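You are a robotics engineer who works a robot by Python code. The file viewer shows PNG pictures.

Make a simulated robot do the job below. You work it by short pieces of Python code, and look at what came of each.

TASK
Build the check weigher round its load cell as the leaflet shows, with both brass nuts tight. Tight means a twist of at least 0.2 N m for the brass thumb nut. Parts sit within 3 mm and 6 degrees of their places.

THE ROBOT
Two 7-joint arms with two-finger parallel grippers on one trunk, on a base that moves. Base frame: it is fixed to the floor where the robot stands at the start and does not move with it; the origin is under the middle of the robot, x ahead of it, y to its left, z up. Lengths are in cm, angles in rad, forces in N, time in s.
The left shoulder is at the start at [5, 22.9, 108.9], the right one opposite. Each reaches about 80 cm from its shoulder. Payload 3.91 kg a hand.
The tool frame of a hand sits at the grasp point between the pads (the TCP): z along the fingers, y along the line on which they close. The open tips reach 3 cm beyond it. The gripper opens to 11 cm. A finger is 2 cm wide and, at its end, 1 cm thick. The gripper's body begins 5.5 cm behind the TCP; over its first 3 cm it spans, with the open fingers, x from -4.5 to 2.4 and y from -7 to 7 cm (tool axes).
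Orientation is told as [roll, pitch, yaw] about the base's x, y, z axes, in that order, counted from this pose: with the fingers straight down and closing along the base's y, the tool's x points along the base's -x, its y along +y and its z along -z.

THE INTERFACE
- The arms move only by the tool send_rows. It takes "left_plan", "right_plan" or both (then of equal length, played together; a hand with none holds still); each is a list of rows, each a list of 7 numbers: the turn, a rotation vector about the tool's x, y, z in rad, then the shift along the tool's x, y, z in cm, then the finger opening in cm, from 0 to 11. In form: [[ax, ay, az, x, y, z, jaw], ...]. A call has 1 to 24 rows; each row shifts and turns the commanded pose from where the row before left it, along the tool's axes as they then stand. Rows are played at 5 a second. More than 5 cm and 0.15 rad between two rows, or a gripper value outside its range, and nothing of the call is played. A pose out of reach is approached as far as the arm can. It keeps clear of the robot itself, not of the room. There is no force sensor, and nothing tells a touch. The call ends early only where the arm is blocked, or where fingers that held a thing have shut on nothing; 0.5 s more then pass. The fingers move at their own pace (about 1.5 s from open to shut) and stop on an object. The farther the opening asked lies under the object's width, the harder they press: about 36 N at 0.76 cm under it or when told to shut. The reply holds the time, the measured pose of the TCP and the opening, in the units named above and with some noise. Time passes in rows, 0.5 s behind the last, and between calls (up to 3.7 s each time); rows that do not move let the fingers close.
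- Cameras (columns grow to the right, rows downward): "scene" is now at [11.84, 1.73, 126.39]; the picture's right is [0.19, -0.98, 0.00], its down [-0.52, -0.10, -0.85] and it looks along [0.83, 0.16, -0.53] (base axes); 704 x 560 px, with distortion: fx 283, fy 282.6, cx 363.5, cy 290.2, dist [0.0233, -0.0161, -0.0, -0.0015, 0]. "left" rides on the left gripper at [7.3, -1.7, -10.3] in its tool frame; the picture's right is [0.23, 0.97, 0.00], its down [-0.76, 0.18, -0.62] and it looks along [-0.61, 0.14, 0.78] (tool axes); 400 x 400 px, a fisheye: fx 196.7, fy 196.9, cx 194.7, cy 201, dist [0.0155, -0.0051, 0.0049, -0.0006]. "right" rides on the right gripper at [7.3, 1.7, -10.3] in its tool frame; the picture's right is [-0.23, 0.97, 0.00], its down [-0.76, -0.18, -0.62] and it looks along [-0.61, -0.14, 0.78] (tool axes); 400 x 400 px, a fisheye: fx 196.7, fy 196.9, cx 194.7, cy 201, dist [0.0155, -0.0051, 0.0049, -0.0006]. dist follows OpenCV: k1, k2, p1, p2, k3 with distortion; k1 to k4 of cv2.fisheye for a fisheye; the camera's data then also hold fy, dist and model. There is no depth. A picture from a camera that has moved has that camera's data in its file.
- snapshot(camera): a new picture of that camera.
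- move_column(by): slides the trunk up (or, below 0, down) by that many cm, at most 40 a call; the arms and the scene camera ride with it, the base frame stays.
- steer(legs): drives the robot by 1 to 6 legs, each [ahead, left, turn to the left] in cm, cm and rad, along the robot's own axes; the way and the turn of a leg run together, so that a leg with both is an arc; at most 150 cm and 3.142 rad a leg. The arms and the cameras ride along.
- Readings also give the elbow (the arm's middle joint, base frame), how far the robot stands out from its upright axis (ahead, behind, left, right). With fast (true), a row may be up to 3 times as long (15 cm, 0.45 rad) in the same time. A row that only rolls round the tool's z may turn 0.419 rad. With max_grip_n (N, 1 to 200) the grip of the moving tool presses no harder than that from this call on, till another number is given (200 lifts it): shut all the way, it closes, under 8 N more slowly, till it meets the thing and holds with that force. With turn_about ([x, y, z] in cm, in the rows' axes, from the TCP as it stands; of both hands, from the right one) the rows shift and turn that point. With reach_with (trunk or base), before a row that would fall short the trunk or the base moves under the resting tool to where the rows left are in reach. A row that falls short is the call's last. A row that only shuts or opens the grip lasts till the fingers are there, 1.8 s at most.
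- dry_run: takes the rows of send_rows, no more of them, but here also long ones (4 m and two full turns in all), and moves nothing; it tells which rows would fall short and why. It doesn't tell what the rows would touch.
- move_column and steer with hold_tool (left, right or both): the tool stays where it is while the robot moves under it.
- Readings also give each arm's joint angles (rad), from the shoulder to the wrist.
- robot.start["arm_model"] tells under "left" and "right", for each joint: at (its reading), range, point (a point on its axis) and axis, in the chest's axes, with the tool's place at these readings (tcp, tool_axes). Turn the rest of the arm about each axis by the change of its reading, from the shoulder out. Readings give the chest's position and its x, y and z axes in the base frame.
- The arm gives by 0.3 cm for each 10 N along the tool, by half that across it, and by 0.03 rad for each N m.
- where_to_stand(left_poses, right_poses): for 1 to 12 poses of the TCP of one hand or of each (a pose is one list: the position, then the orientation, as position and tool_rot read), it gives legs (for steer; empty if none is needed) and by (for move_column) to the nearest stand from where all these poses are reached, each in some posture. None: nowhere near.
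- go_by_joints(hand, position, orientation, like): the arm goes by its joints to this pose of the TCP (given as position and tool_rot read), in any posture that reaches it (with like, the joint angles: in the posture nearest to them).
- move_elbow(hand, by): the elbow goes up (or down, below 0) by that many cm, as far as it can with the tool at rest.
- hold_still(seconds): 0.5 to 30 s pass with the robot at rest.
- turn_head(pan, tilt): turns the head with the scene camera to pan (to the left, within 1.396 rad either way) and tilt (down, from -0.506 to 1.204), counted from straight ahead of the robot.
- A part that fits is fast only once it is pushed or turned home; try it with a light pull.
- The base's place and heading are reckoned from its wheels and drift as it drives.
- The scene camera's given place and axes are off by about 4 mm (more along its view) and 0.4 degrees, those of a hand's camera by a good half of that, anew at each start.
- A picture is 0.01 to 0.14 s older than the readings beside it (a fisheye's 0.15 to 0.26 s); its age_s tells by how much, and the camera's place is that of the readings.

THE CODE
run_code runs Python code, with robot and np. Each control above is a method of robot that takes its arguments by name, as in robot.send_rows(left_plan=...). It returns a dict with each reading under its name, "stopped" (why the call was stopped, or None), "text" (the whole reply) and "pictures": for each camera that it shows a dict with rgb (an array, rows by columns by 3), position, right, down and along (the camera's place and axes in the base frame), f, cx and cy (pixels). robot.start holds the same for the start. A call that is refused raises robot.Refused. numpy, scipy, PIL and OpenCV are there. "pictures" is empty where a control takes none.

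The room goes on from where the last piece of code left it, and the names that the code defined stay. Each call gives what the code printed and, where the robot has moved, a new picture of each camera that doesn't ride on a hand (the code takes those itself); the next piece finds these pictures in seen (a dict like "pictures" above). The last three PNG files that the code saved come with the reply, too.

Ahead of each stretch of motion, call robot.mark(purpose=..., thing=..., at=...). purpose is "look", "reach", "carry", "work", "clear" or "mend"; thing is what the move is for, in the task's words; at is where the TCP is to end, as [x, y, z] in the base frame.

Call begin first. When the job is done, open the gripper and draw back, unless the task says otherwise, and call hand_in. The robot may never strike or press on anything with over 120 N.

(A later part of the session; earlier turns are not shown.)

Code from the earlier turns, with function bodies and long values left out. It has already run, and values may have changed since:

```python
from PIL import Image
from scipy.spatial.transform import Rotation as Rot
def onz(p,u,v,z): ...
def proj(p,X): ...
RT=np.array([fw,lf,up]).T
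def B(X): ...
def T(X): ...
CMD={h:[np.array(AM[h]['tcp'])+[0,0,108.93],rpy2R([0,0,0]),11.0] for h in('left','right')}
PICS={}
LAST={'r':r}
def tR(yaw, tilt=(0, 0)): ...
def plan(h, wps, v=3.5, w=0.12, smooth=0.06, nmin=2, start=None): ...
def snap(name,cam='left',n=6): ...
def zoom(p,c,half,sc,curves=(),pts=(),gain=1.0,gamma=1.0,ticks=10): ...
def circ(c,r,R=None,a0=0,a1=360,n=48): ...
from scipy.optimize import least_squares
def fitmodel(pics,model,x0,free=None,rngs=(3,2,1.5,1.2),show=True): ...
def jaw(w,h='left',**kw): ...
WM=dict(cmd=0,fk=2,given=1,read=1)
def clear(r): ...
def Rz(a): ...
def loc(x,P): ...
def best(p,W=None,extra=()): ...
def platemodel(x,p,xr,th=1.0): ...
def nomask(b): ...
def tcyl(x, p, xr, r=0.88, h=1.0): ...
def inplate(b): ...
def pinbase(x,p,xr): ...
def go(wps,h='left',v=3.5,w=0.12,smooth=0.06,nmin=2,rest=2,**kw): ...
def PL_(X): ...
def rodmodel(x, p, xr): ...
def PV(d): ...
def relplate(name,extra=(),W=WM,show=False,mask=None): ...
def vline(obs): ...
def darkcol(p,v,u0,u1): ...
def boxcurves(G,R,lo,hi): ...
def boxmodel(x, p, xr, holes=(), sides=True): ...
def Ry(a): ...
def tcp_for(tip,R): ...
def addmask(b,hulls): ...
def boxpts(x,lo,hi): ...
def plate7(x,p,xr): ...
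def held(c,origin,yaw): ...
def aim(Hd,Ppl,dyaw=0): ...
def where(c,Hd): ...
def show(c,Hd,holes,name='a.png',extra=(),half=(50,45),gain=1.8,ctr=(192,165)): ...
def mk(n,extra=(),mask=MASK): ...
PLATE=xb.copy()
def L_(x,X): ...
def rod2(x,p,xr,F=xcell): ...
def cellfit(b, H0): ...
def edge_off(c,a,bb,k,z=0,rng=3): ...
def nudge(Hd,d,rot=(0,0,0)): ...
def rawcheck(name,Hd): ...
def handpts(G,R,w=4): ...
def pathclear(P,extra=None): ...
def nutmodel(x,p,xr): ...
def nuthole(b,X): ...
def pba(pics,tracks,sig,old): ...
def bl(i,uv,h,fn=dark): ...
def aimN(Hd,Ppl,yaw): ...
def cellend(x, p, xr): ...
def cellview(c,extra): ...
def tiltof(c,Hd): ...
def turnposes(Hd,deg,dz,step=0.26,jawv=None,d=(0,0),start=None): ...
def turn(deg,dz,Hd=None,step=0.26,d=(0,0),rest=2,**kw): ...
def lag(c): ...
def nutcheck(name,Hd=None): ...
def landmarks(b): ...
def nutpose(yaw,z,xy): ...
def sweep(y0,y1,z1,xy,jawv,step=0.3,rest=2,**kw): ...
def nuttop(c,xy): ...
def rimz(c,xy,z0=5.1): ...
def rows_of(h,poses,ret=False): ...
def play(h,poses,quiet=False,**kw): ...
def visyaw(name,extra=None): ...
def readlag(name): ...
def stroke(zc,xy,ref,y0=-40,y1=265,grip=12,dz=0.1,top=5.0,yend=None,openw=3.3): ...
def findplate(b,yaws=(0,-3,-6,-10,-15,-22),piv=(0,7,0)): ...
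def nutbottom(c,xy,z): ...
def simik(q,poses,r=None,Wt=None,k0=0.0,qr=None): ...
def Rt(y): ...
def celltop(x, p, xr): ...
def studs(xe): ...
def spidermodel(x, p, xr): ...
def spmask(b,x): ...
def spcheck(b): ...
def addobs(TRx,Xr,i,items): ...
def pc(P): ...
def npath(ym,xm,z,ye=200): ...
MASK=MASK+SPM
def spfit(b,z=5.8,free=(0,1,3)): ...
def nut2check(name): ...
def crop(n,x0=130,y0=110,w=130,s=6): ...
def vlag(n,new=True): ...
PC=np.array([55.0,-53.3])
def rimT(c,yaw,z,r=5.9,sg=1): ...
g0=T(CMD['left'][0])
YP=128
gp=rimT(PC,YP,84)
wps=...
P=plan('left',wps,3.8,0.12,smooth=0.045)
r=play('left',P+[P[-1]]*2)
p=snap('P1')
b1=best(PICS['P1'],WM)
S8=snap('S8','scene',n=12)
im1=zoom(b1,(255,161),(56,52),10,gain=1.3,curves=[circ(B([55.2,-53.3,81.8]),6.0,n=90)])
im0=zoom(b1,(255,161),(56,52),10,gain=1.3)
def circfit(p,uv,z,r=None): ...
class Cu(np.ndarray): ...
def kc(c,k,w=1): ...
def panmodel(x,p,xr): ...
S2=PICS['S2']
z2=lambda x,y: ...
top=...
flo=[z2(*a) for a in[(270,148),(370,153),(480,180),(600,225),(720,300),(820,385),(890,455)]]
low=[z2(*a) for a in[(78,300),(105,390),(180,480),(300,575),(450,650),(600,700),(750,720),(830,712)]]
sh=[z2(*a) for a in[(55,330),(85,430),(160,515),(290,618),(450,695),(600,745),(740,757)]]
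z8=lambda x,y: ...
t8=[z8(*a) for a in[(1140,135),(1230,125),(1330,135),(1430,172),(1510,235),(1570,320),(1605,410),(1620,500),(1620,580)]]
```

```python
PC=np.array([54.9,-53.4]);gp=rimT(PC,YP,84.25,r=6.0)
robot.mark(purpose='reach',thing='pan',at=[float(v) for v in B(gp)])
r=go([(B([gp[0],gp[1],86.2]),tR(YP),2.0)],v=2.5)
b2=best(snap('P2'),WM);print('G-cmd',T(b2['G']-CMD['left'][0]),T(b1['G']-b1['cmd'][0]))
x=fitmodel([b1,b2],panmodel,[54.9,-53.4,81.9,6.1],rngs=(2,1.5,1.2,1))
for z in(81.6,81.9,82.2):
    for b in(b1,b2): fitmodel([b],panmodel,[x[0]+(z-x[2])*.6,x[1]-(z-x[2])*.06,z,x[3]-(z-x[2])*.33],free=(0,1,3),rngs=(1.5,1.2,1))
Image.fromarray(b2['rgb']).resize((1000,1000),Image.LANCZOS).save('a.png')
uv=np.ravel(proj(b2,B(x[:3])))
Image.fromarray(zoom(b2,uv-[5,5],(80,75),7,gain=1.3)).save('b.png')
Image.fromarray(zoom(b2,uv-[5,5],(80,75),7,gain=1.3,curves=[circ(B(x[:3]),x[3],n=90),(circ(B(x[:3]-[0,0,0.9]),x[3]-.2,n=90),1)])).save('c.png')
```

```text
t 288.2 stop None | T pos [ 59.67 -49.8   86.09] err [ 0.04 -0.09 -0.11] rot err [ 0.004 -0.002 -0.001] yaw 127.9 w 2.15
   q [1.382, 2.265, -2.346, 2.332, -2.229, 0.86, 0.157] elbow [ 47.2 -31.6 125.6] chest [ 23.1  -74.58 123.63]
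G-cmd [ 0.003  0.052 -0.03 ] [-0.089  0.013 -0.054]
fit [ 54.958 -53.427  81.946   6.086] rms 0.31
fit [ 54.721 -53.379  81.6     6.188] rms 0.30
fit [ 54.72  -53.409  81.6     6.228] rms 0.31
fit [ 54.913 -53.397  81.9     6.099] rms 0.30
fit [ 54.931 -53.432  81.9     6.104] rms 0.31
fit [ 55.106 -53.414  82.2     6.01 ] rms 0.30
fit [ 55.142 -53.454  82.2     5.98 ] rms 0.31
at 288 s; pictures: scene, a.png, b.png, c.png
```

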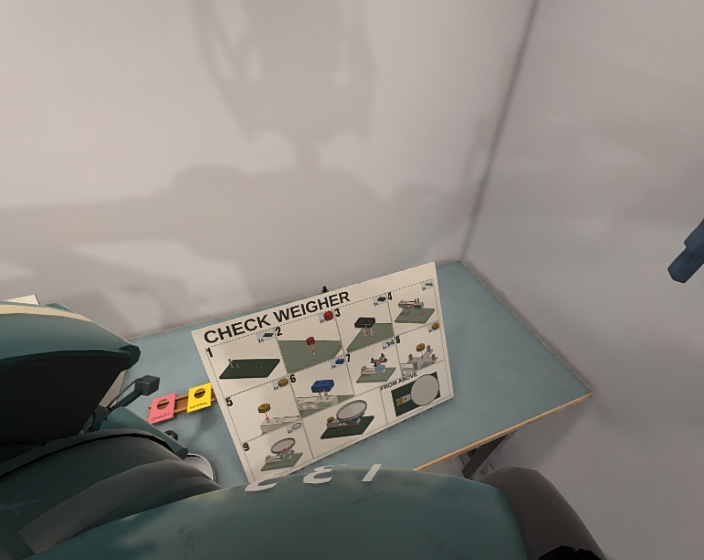

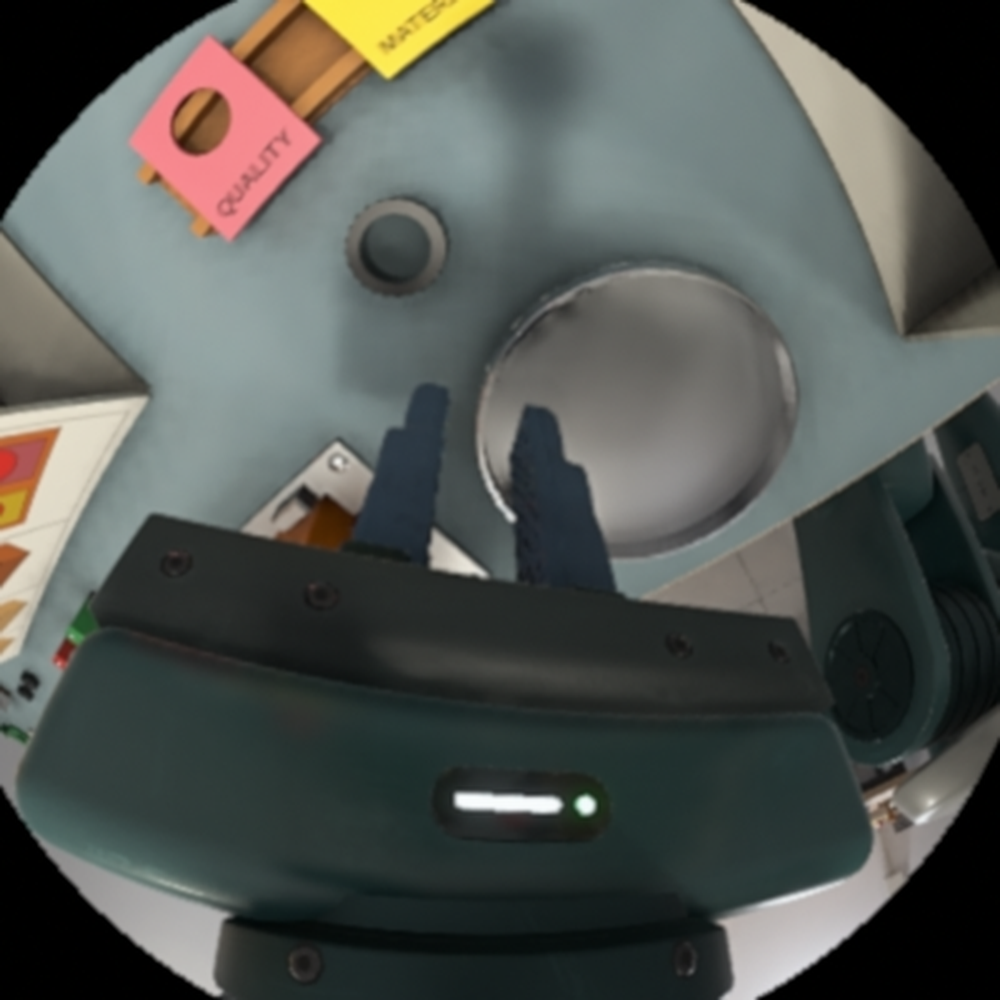

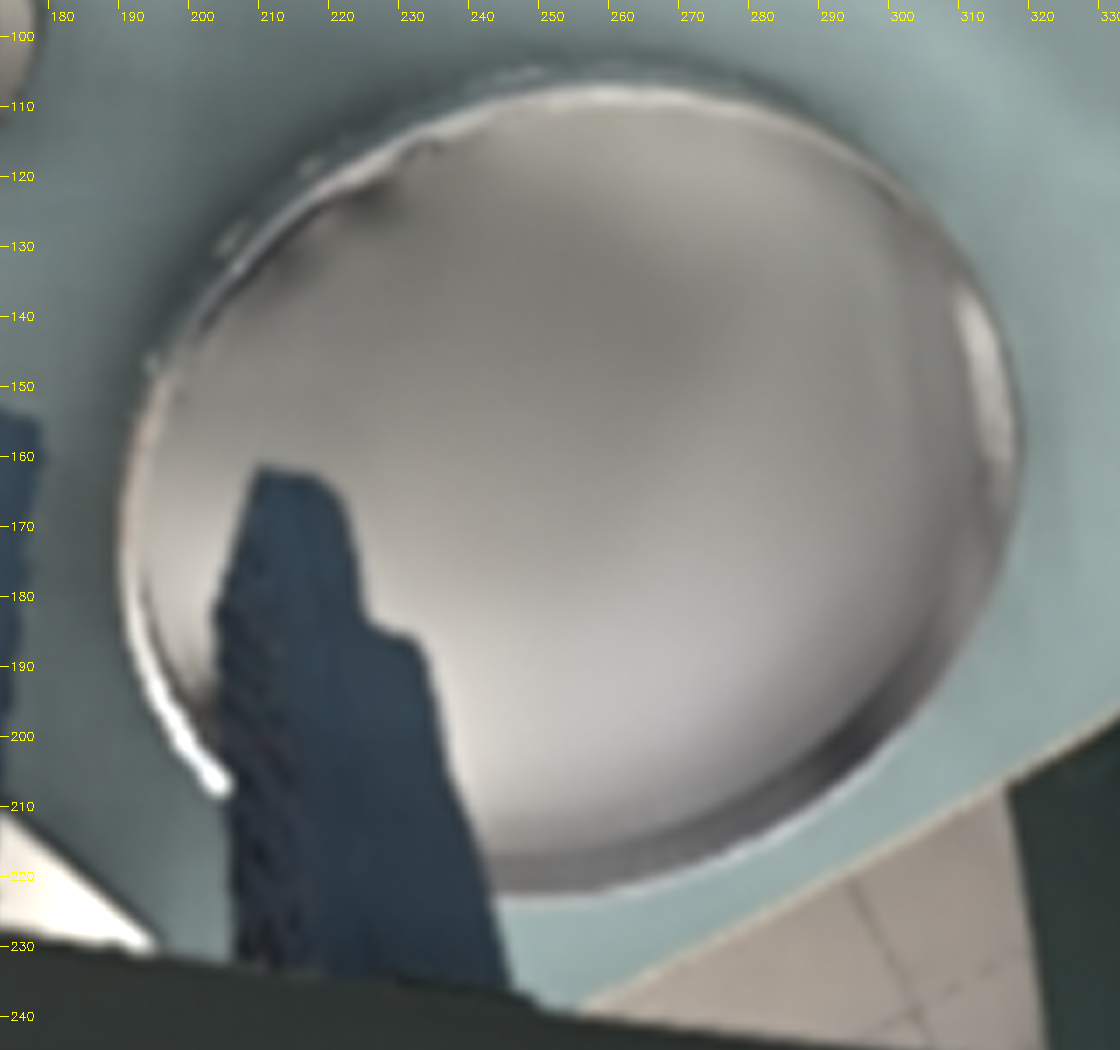

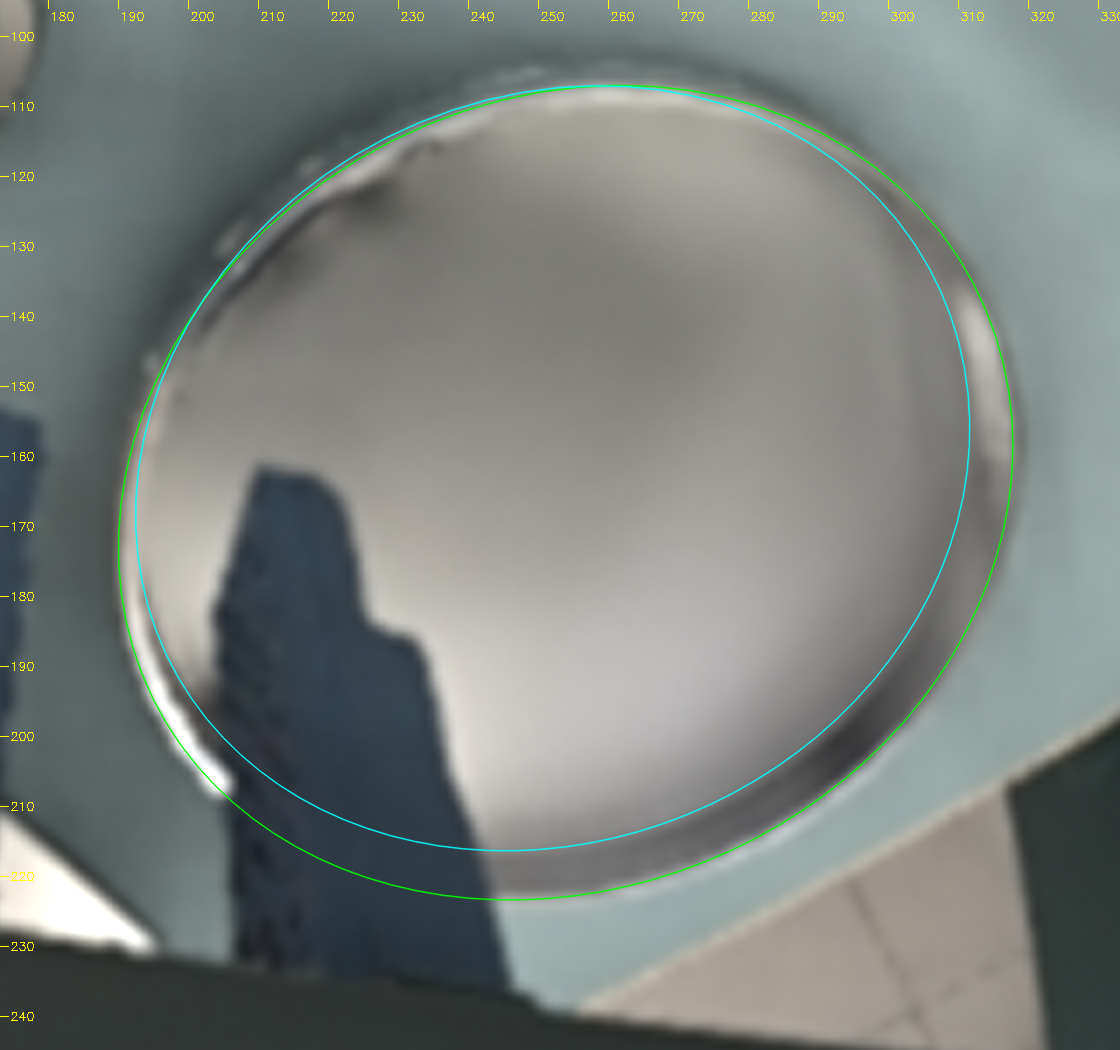

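```python
def panmodel(x,p,xr): return [kc(circ(B(x[:3]),x[3],n=120),(1,-0.9,0))]
x=fitmodel([b1,b2],panmodel,[54.9,-53.4,81.9,6.1],rngs=(2,1.5,1.2,1))
PAN0=fitmodel([b2],panmodel,[54.9,-53.4,81.9,6.1],free=(0,1,3),rngs=(2,1.5,1.2,1))
gp=rimT(PAN0,YP,84.27,r=PAN0[3]-0.14)-T(b2['G']-CMD['left'][0])*[1,1,0];print(gp)
robot.mark(purpose='reach',thing='pan',at=[float(v) for v in B(gp)])
r=go([(B(gp),tR(YP),1.6)],v=0.8,rest=1)
b3=best(snap('P3'),WM);print('G',T(b3['G']));x3=fitmodel([b3],panmodel,PAN0,free=(0,1,2),rngs=(2,1.5,1.2,1))
if np.abs(x3[:3]-PAN0[:3]).max()<0.25:
    jaw(0,max_grip_n=200)
    b4=best(snap('P4'),WM);print('G',T(b4['G']));x4=fitmodel([b4],panmodel,PAN0,free=(0,1,2),rngs=(3,2,1.5,1.2,1))
    Image.fromarray(np.hstack([zoom(b,(250,170),(90,75),5,gain=1.3) for b in(b3,b4)])).save('a.png')
```

```text
fit [ 54.757 -53.391  81.886   6.25 ] rms 0.38
fit [ 54.774 -53.44   81.9     6.242] rms 0.31
[ 59.579 -49.735  84.27 ]
t 289.3 stop None | T pos [ 59.68 -49.69  84.13] err [ 0.1   0.04 -0.14] rot err [ 0.004 -0.002 -0.002] yaw 127.9 w 1.56
   q [1.433, 2.22, -2.436, 2.285, -2.285, 0.829, 0.201] elbow [ 48.8 -31.8 124.6] chest [ 23.11 -74.57 123.63]
G [ 59.61  -49.689  84.185]
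fit [ 54.771 -53.414  81.675   6.242] rms 0.31
t 289.9 stop None | T pos [ 59.69 -49.7   84.13] err [ 0.11  0.03 -0.14] rot err [ 0.004 -0.002 -0.002] yaw 127.9 w 0.2
   q [1.435, 2.22, -2.436, 2.285, -2.285, 0.829, 0.201] elbow [ 48.8 -31.8 124.6] chest [ 23.11 -74.57 123.63]
G [ 59.643 -49.721  84.19 ]
fit [ 54.883 -53.328  81.919   6.242] rms 0.36
at 290 s; pictures: scene, a.png
```

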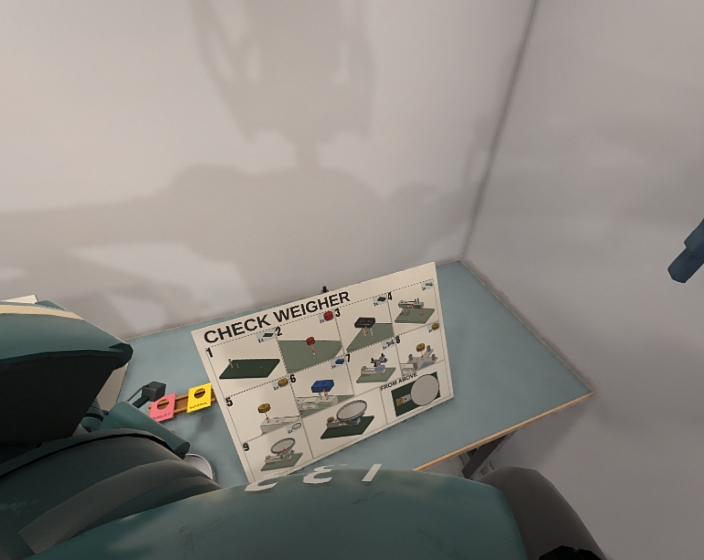

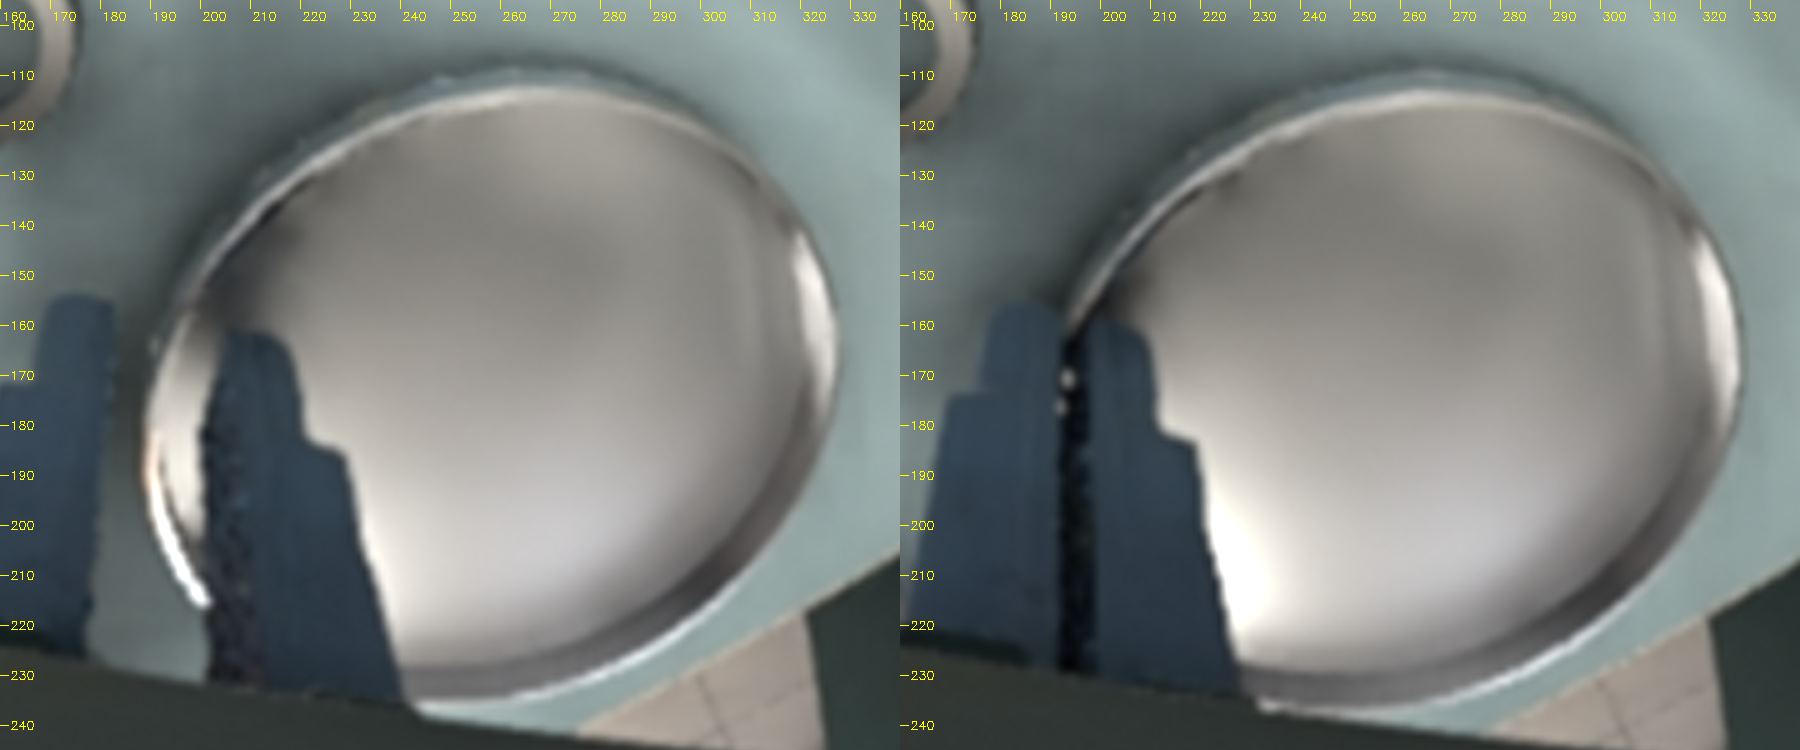

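```python
SC=T(loc(PLATE,[0.07,-3.64,7.75]));print(SC)
YQ=220
robot.mark(purpose='carry',thing='pan',at=[float(v) for v in B(rimT(SC,YQ,92.7,r=6.1))])
r=go([(B(gp+[0,0,2.5]),tR(YP),0)],v=0.7)
b5=best(snap('P5'),WM);print('G',T(b5['G']))
def panR(x): return RT@Rot.from_rotvec(np.radians([x[4],x[5],0])).as_matrix()
def panmodel6(x,p,xr): return [kc(circ(B(x[:3]),x[3],R=panR(x),n=120),(1,-0.9,0))]
def panfit(b,x0,free=(0,1,2,4,5),model=panmodel6):
    x=fitmodel([b],model,x0,free=(0,1,2),rngs=(4,3),show=False)
    x=fitmodel([b],model,x,free=free,rngs=(3,2,1.5,1.2,1))
    t=b['R'].T@(B(x[:3])-b['G']);n=b['R'].T@panR(x)[:,2];print('   in hand',t,np.degrees(n[:2]).round(2));return x,t,n
for b in(b2,b3,b4): panfit(b,[*PAN0,0,0])
panfit(b5,[*(PAN0+[0,0,2.5,0]),0,0])
Image.fromarray(np.hstack([zoom(b,(250,170),(90,75),5,gain=1.3) for b in(b4,b5)])).save('a.png')
```

```text
[ 84.897 -88.193  89.238]
t 291.6 stop None | T pos [ 59.56 -49.6   86.61] err [-0.02  0.14 -0.16] rot err [ 0.004 -0.006 -0.002] yaw 127.9 w 0.15
   q [1.375, 2.283, -2.323, 2.351, -2.218, 0.874, 0.145] elbow [ 47.  -31.2 125.9] chest [ 23.11 -74.56 123.61]
G [ 59.598 -49.675  86.734]
fit [ 54.705 -53.396  81.708   6.242  -0.139   1.581] rms 0.27
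   in hand [-0.063  6.206  4.43 ] [ 0.71 -1.62]
fit [ 54.713 -53.372  81.518   6.242   0.053   1.361] rms 0.27
   in hand [-0.087  6.142  2.633] [ 0.75 -1.36]
fit [ 54.72  -53.358  81.592   6.242  -0.196   2.105] rms 0.23
   in hand [-0.143  6.133  2.563] [ 1.07 -2.11]
fit [ 54.739 -53.265  84.174   6.242  -0.023  -0.797] rms 0.25
   in hand [-0.141  6.059  2.514] [-0.51  0.19]
at 292 s; pictures: scene, a.png
```

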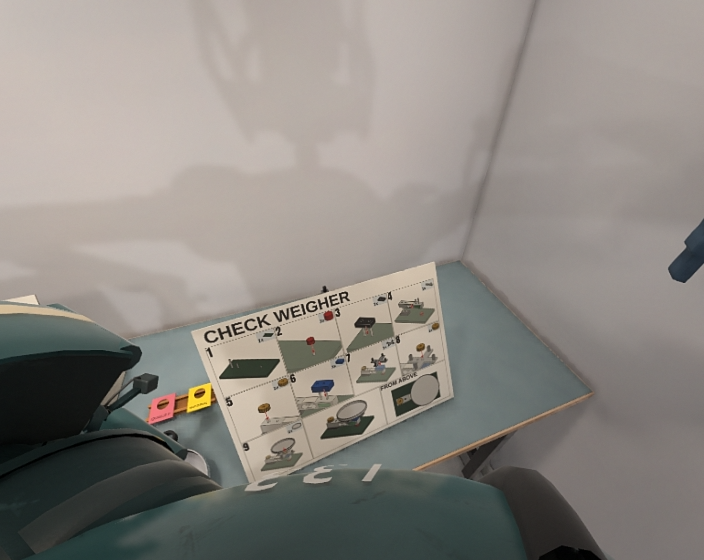

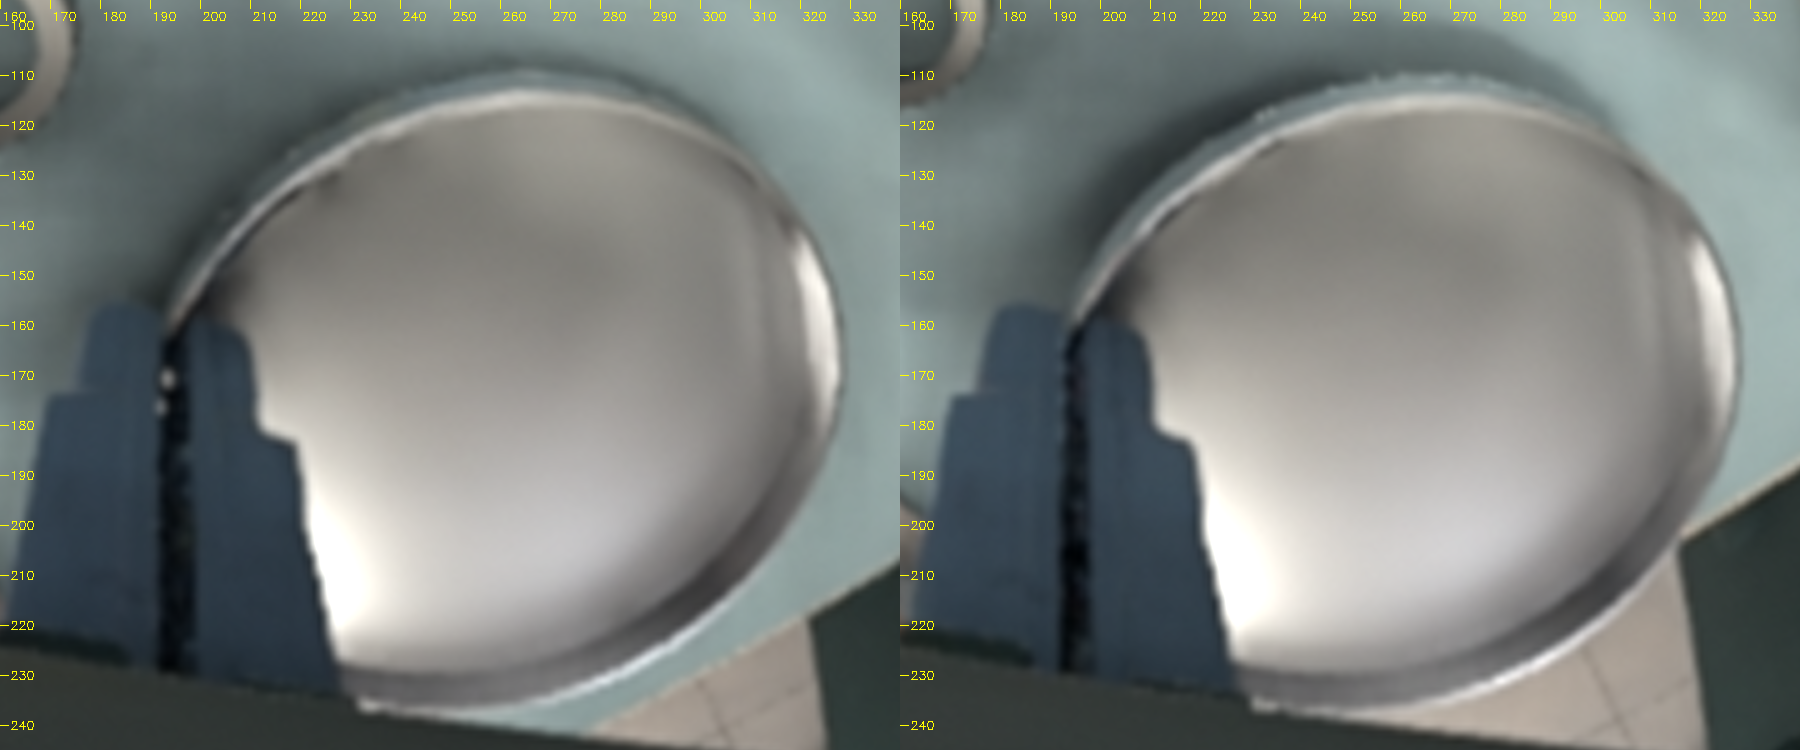

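```python
def neg(b):
    q={k:v for k,v in b.items() if k!='spl'};q['f32']=255-b['f32'];return q
def ridge(x,p,xr): return [kc(circ(B(x[:3]),x[3],n=160),'ridge')]
n1,n2,n4,n5=[neg(b) for b in(b1,b2,b4,b5)]
xr_=fitmodel([n1,n2],ridge,[54.8,-53.4,81.9,6.08],rngs=(1.5,1.2,1))
xr_=fitmodel([n1,n2,n4],ridge,[54.8,-53.4,81.9,6.08],rngs=(1.5,1.2,1))
for nb,dz in((n1,0),(n2,0),(n4,0),(n5,2.54)):
    for z in(81.7,81.9,82.1):
        x=fitmodel([nb],ridge,[54.83+(z-81.9)*.8,-53.36-(z-81.9)*.1,z+dz,6.1-(z-81.9)*.47],free=(0,1,3),rngs=(1.5,1.2,1),show=False)
        print(z,x.round(3),'hand',(nb['R'].T@(B(x[:3])-nb['G'])).round(3))
Image.fromarray(zoom(b5,(255,172),(80,72),8,gain=1.2,curves=[circ(B(x[:3]),x[3],n=120)])).save('a.png')
panpts=np.array([[6.25*np.cos(a),6.1+6.25*np.sin(a),z] for a in np.arange(0,6.28,.26) for z in(2.3,4.1)])
gq=rimT(SC,YQ,96,r=6.08)
wps=[(B(gp+[1,0.3,10]),tR(YP),0),(B([71,-49,98]),tR(140),0),(B([83,-57,98.5]),tR(175),0),(B([83,-70,98.5]),tR(205),0),(B(gq+[0,1.5,2.0]),tR(YQ),0),(B(gq),tR(YQ),0)]
P=plan('left',wps,2.8,0.09,smooth=0.05);pathclear(P,panpts);print(simik(LAST['r']['left_joint angles'],P)[::3].round(2))
print(robot.dry_run(left_plan=rows_of('left',P[1::2]+[P[-1]]))['text'][:500])
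```

```text
fit [ 54.603 -53.471  81.673   6.217] rms 0.29
fit [ 54.466 -53.446  81.468   6.286] rms 0.26
81.7 [ 54.619 -53.507  81.7     6.208] hand [-1.756  8.546 10.206]
81.9 [ 54.748 -53.512  81.9     6.147] hand [-1.673  8.446 10.006]
82.1 [ 54.876 -53.51   82.1     6.084] hand [-1.597  8.343  9.807]
81.7 [ 54.631 -53.454  81.7     6.201] hand [-0.063  6.3    4.438]
81.9 [ 54.773 -53.468  81.9     6.117] hand [0.035 6.196 4.238]
82.1 [ 54.916 -53.483  82.1     6.034] hand [0.134 6.091 4.039]
81.7 [ 54.756 -53.285  81.7     6.211] hand [-0.178  6.06   2.456]
81.9 [ 54.918 -53.306  81.9     6.115] hand [-0.063  5.943  2.256]
82.1 [ 55.079 -53.326  82.1     6.021] hand [0.051 5.827 2.057]
81.7 [ 54.707 -53.25   84.24    6.177] hand [-0.172  6.074  2.448]
81.9 [ 54.867 -53.27   84.44    6.083] hand [-0.058  5.958  2.249]
82.1 [ 55.029 -53.313  84.64    5.99 ] hand [0.074 5.856 2.05 ]
rows 33 clear {'leaf': np.float64(5.4), 'call': np.float64(7.9)} max x 92.9 max step [0.   0.   0.08 1.94 2.02 1.59]
[[  1.36   2.29  -2.3    2.35  -2.19   0.87   0.13   0.    46.91 -31.39 126.28]
 [  1.3    2.35  -2.15   2.4   -2.07   0.92   0.05   0.    45.48 -31.46 128.13]
 [  1.26   2.39  -1.9    2.4   -1.83   1.04  -0.02   0.    44.77 -31.65 129.55]
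 [  1.29   2.26  -1.73   2.23  -1.66   1.17   0.05   0.    48.55 -31.9  128.31]
 [  1.32   2.08  -1.65   2.07  -1.61   1.25   0.31   0.    53.77 -33.14 126.82]
 [  1.34   1.9   -1.61   1.92  -1.59   1.3    0.58   0.    58.77 -35.41 125.44]
 [  1.35   1.74  -1.58   1.83  -1.59   1.34   0.9    0.    62.79 -38.18 124.31]
 [  1.36   1.59  -1.56   1.82  -1.62   1.38   1.29   0.    66.12 -41.38 123.33]
 [  1.38   1.41  -1.55   1.79  -1.64   1.41   1.66   0.    69.29 -45.65 122.33]
 [  1.38   1.22  -1.55   1.73  -1.66   1.43   1.94   0.    71.85 -50.9  121.31]
 [  1.37   1.11  -1.56   1.66  -1.68   1.41   2.05   0.    72.84 -54.18 120.47]]
every row is in reach
at 292 s; pictures: scene, a.png
```

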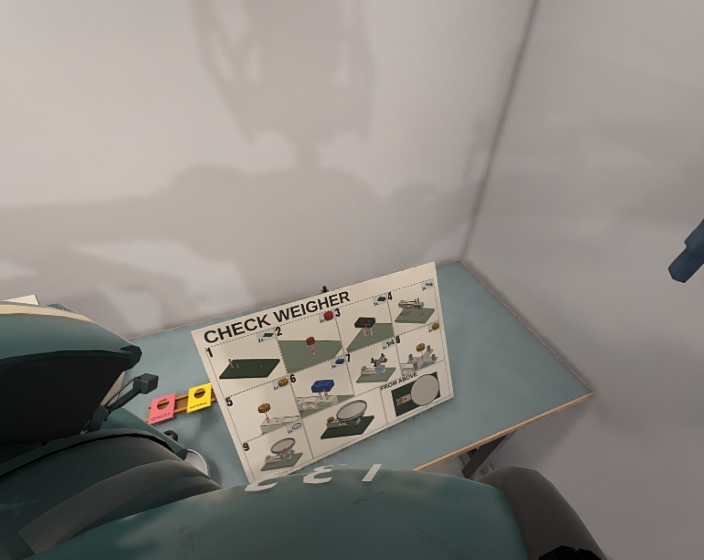

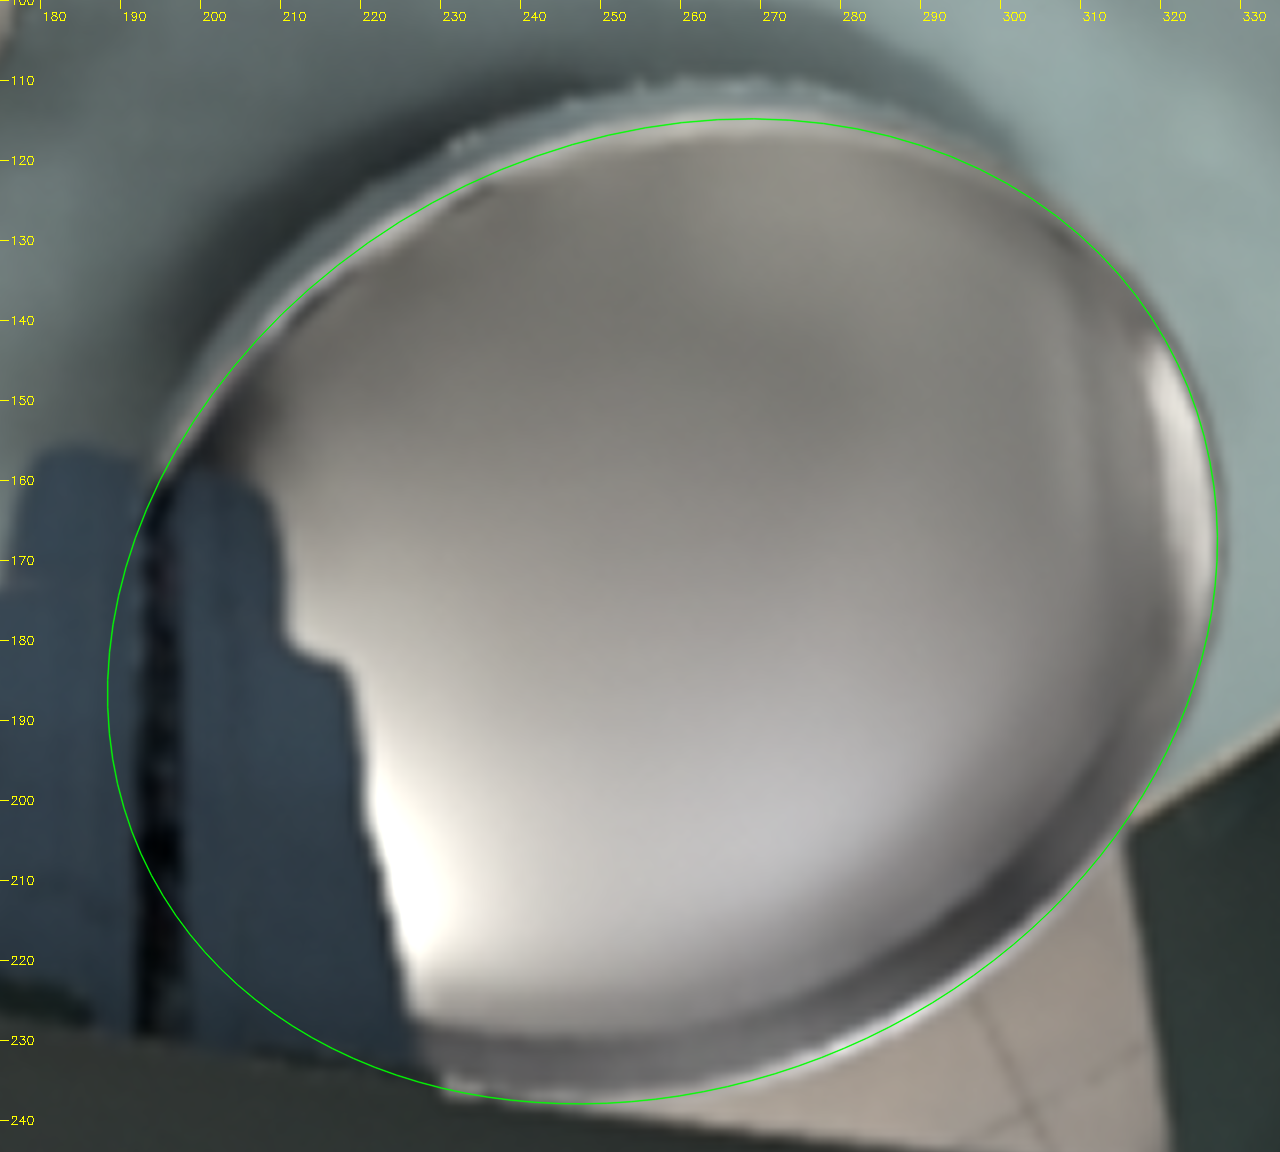

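```python
TP=np.array([-0.08,6.05,2.3])
def panpose(c,yaw,ztop,tilt=(0,0)):
    R=tR(yaw,tilt);return B([c[0],c[1],ztop])-R@TP,R
g,R=panpose(SC,YQ,93.0);gq=T(g);print(gq)
robot.mark(purpose='carry',thing='pan',at=[float(v) for v in panpose(SC,YQ,90.4)[0]])
wps=[(B(gp+[1.5,0.5,9.5]),tR(YP),0),(B([71,-48.5,97.5]),tR(142),0),(B([83,-56,98]),tR(178),0),(B([83,-70,98]),tR(205),0),(B(gq+[0.2,2.0,1.8]),tR(YQ),0),(g,R,0)]
P=plan('left',wps,3.7,0.13,smooth=0.05);pathclear(P,panpts)
r=play('left',(P+[P[-1]]*2));clear(r)
b6=best(snap('P6'),WM,[panpts]);print('G',T(b6['G']))
Image.fromarray(b6['rgb']).resize((1200,1200),Image.LANCZOS).save('a.png')
```

```text
[ 81.07  -83.507  95.3  ]
rows 24 clear {'leaf': np.float64(5.5), 'call': np.float64(7.1)} max x 92.8 max step [0.   0.   0.12 2.59 3.21 2.02]
t 297.2 stop None | T pos [ 80.94 -83.49  95.16] err [-0.13  0.02 -0.14] rot err [ 0.    -0.005 -0.002] yaw -140.1 w 0.15
   q [1.292, 1.077, -1.492, 1.637, -1.719, 1.41, 2.058] elbow [ 72.9 -55.1 119. ] chest [ 23.13 -74.45 123.49]
   axis distance {'leaf': (np.float64(15.5), np.float64(14.2)), 'call': (np.float64(22.3), np.float64(22.3))}
G [ 81.034 -83.454  95.173]
at 297 s; pictures: scene, a.png
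```

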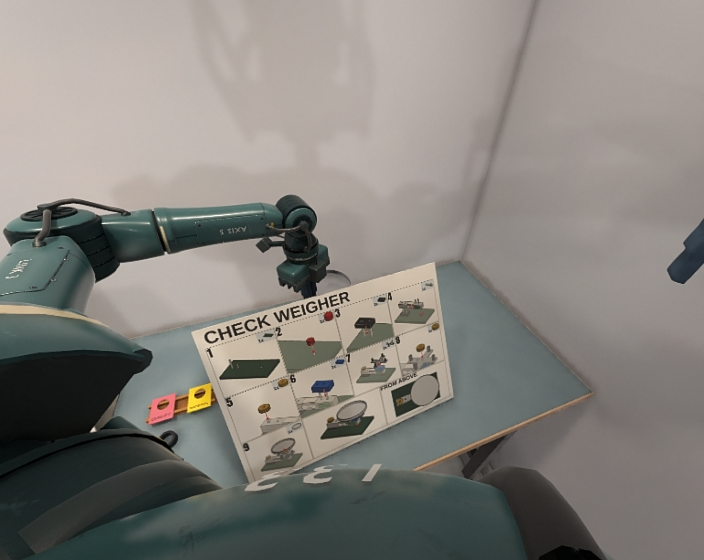

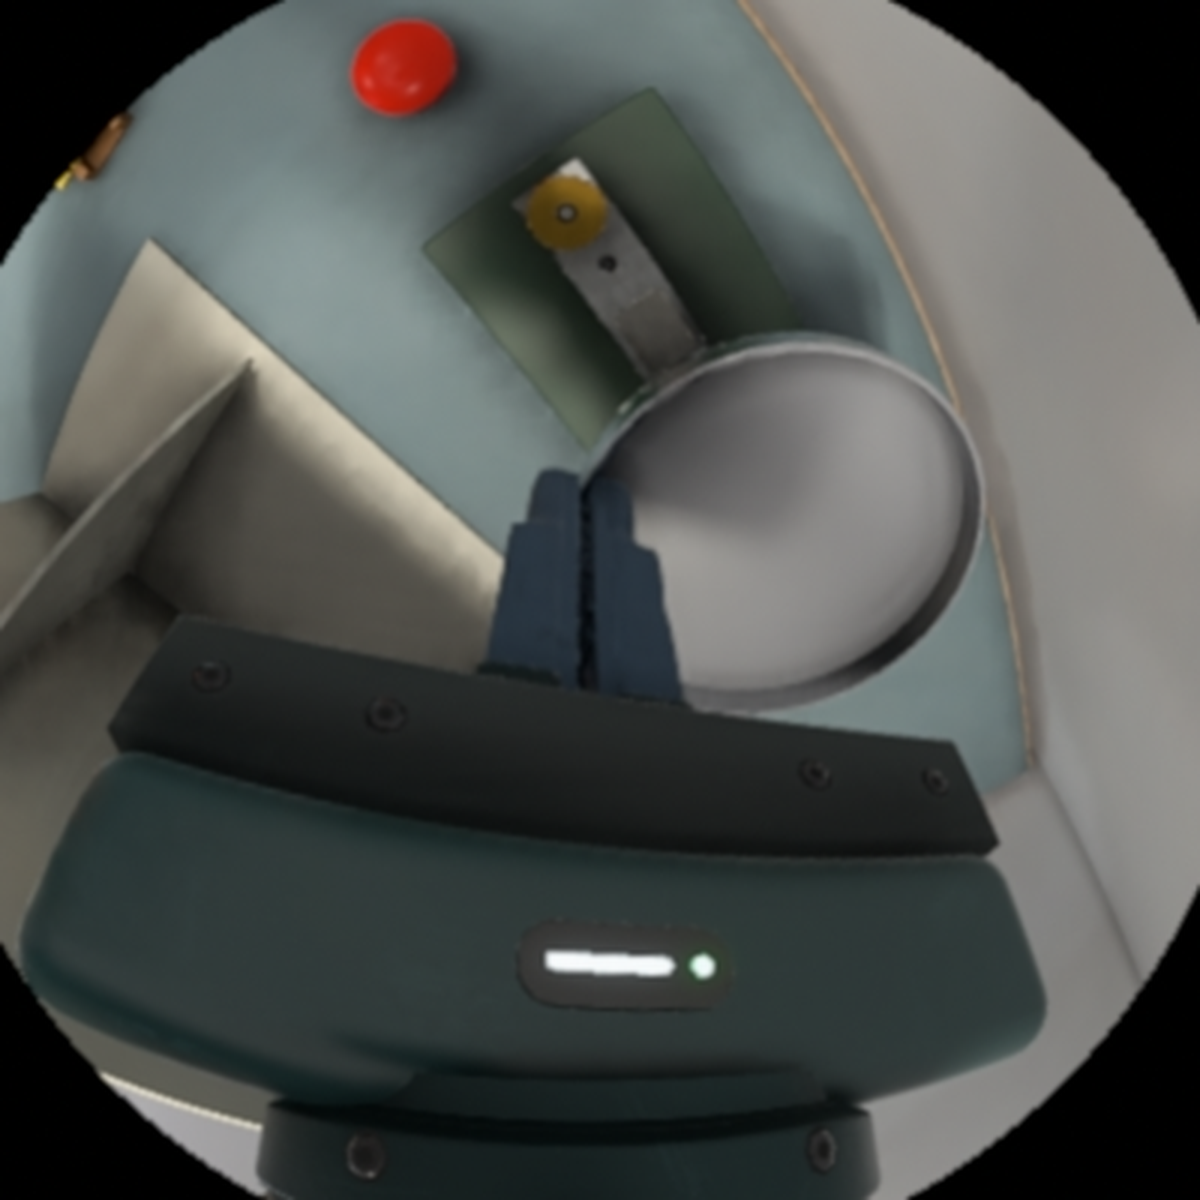

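```python
def pancheck(name,ztop=None,new=True,held=True):
    if new: snap(name)
    b=best(PICS[name],WM,[panpts]);addmask(b,MASK)
    xx=fitmodel([b],platemodel,PLATE,free=range(4),rngs=(3,2,1.5,1.5));b['plate']=xx;c=inplate(b)
    print('kin: pan centre in plate',PL_(b['G']+b['R']@TP),' vis',PL_(c['G']+c['R']@TP),' cmd',PL_(b['cmd'][0]+b['cmd'][1]@TP),'hand tilt',np.degrees(T(-b['R'][:,2]))[:2].round(2))
    bb=best(PICS[name],WM);c0=T(b['G']+b['R']@TP)
    for k,r0 in(((1,-0.9,0),6.2),('grad',6.15)):
        x=fitmodel([bb],lambda x,p,xr:[kc(circ(B(x[:3]),x[3],n=160),k)],[*c0,r0],free=(0,1,3),rngs=(2,1.5,1.2,1),show=False)
        print('   rim',k,x.round(3),'hand',(b['R'].T@(B(x[:3])-b['G'])).round(3))
    return b,c
b6,c6=pancheck('P6',new=False)
c0=b6['G']+b6['R']@TP
Image.fromarray(zoom(b6,(258,172),(78,72),9,gain=1.4,curves=[circ(c0,6.2,R=b6['R'],n=120),(circ(c0,6.0,R=b6['R'],n=120),1),(circ(c0-[0,0,1.2],6.2,R=b6['R'],n=60,a0=-90,a1=30),2)])).save('a.png')
Image.fromarray(zoom(b6,(258,172),(78,72),9,gain=1.4)).save('b.png')
print('nut1',PL_(onz(b6,188.5,70.5,PLATE[2]+5.6)))
Image.fromarray(zoom(b6,(200,85),(72,66),9,gain=1.6,curves=platemodel(PLATE,b6,PLATE))).save('c.png')
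```

```text
fit [ 84.92  -84.517  81.539  -1.591  11.     19.   ] rms 0.23
kin: pan centre in plate [ 0.033 -3.6   11.408]  vis [ 0.042 -3.635 11.357]  cmd [ 0.066 -3.639 11.513] hand tilt [-0.27  0.06]
   rim (1, -0.9, 0) [ 84.835 -88.163  92.896   6.262] hand [-0.108  6.042  2.3  ]
   rim grad [ 84.851 -88.104  92.896   6.012] hand [-0.058  6.007  2.3  ]
nut1 [0.054 7.027 5.6  ]
at 297 s; pictures: a.png, b.png, c.png
```

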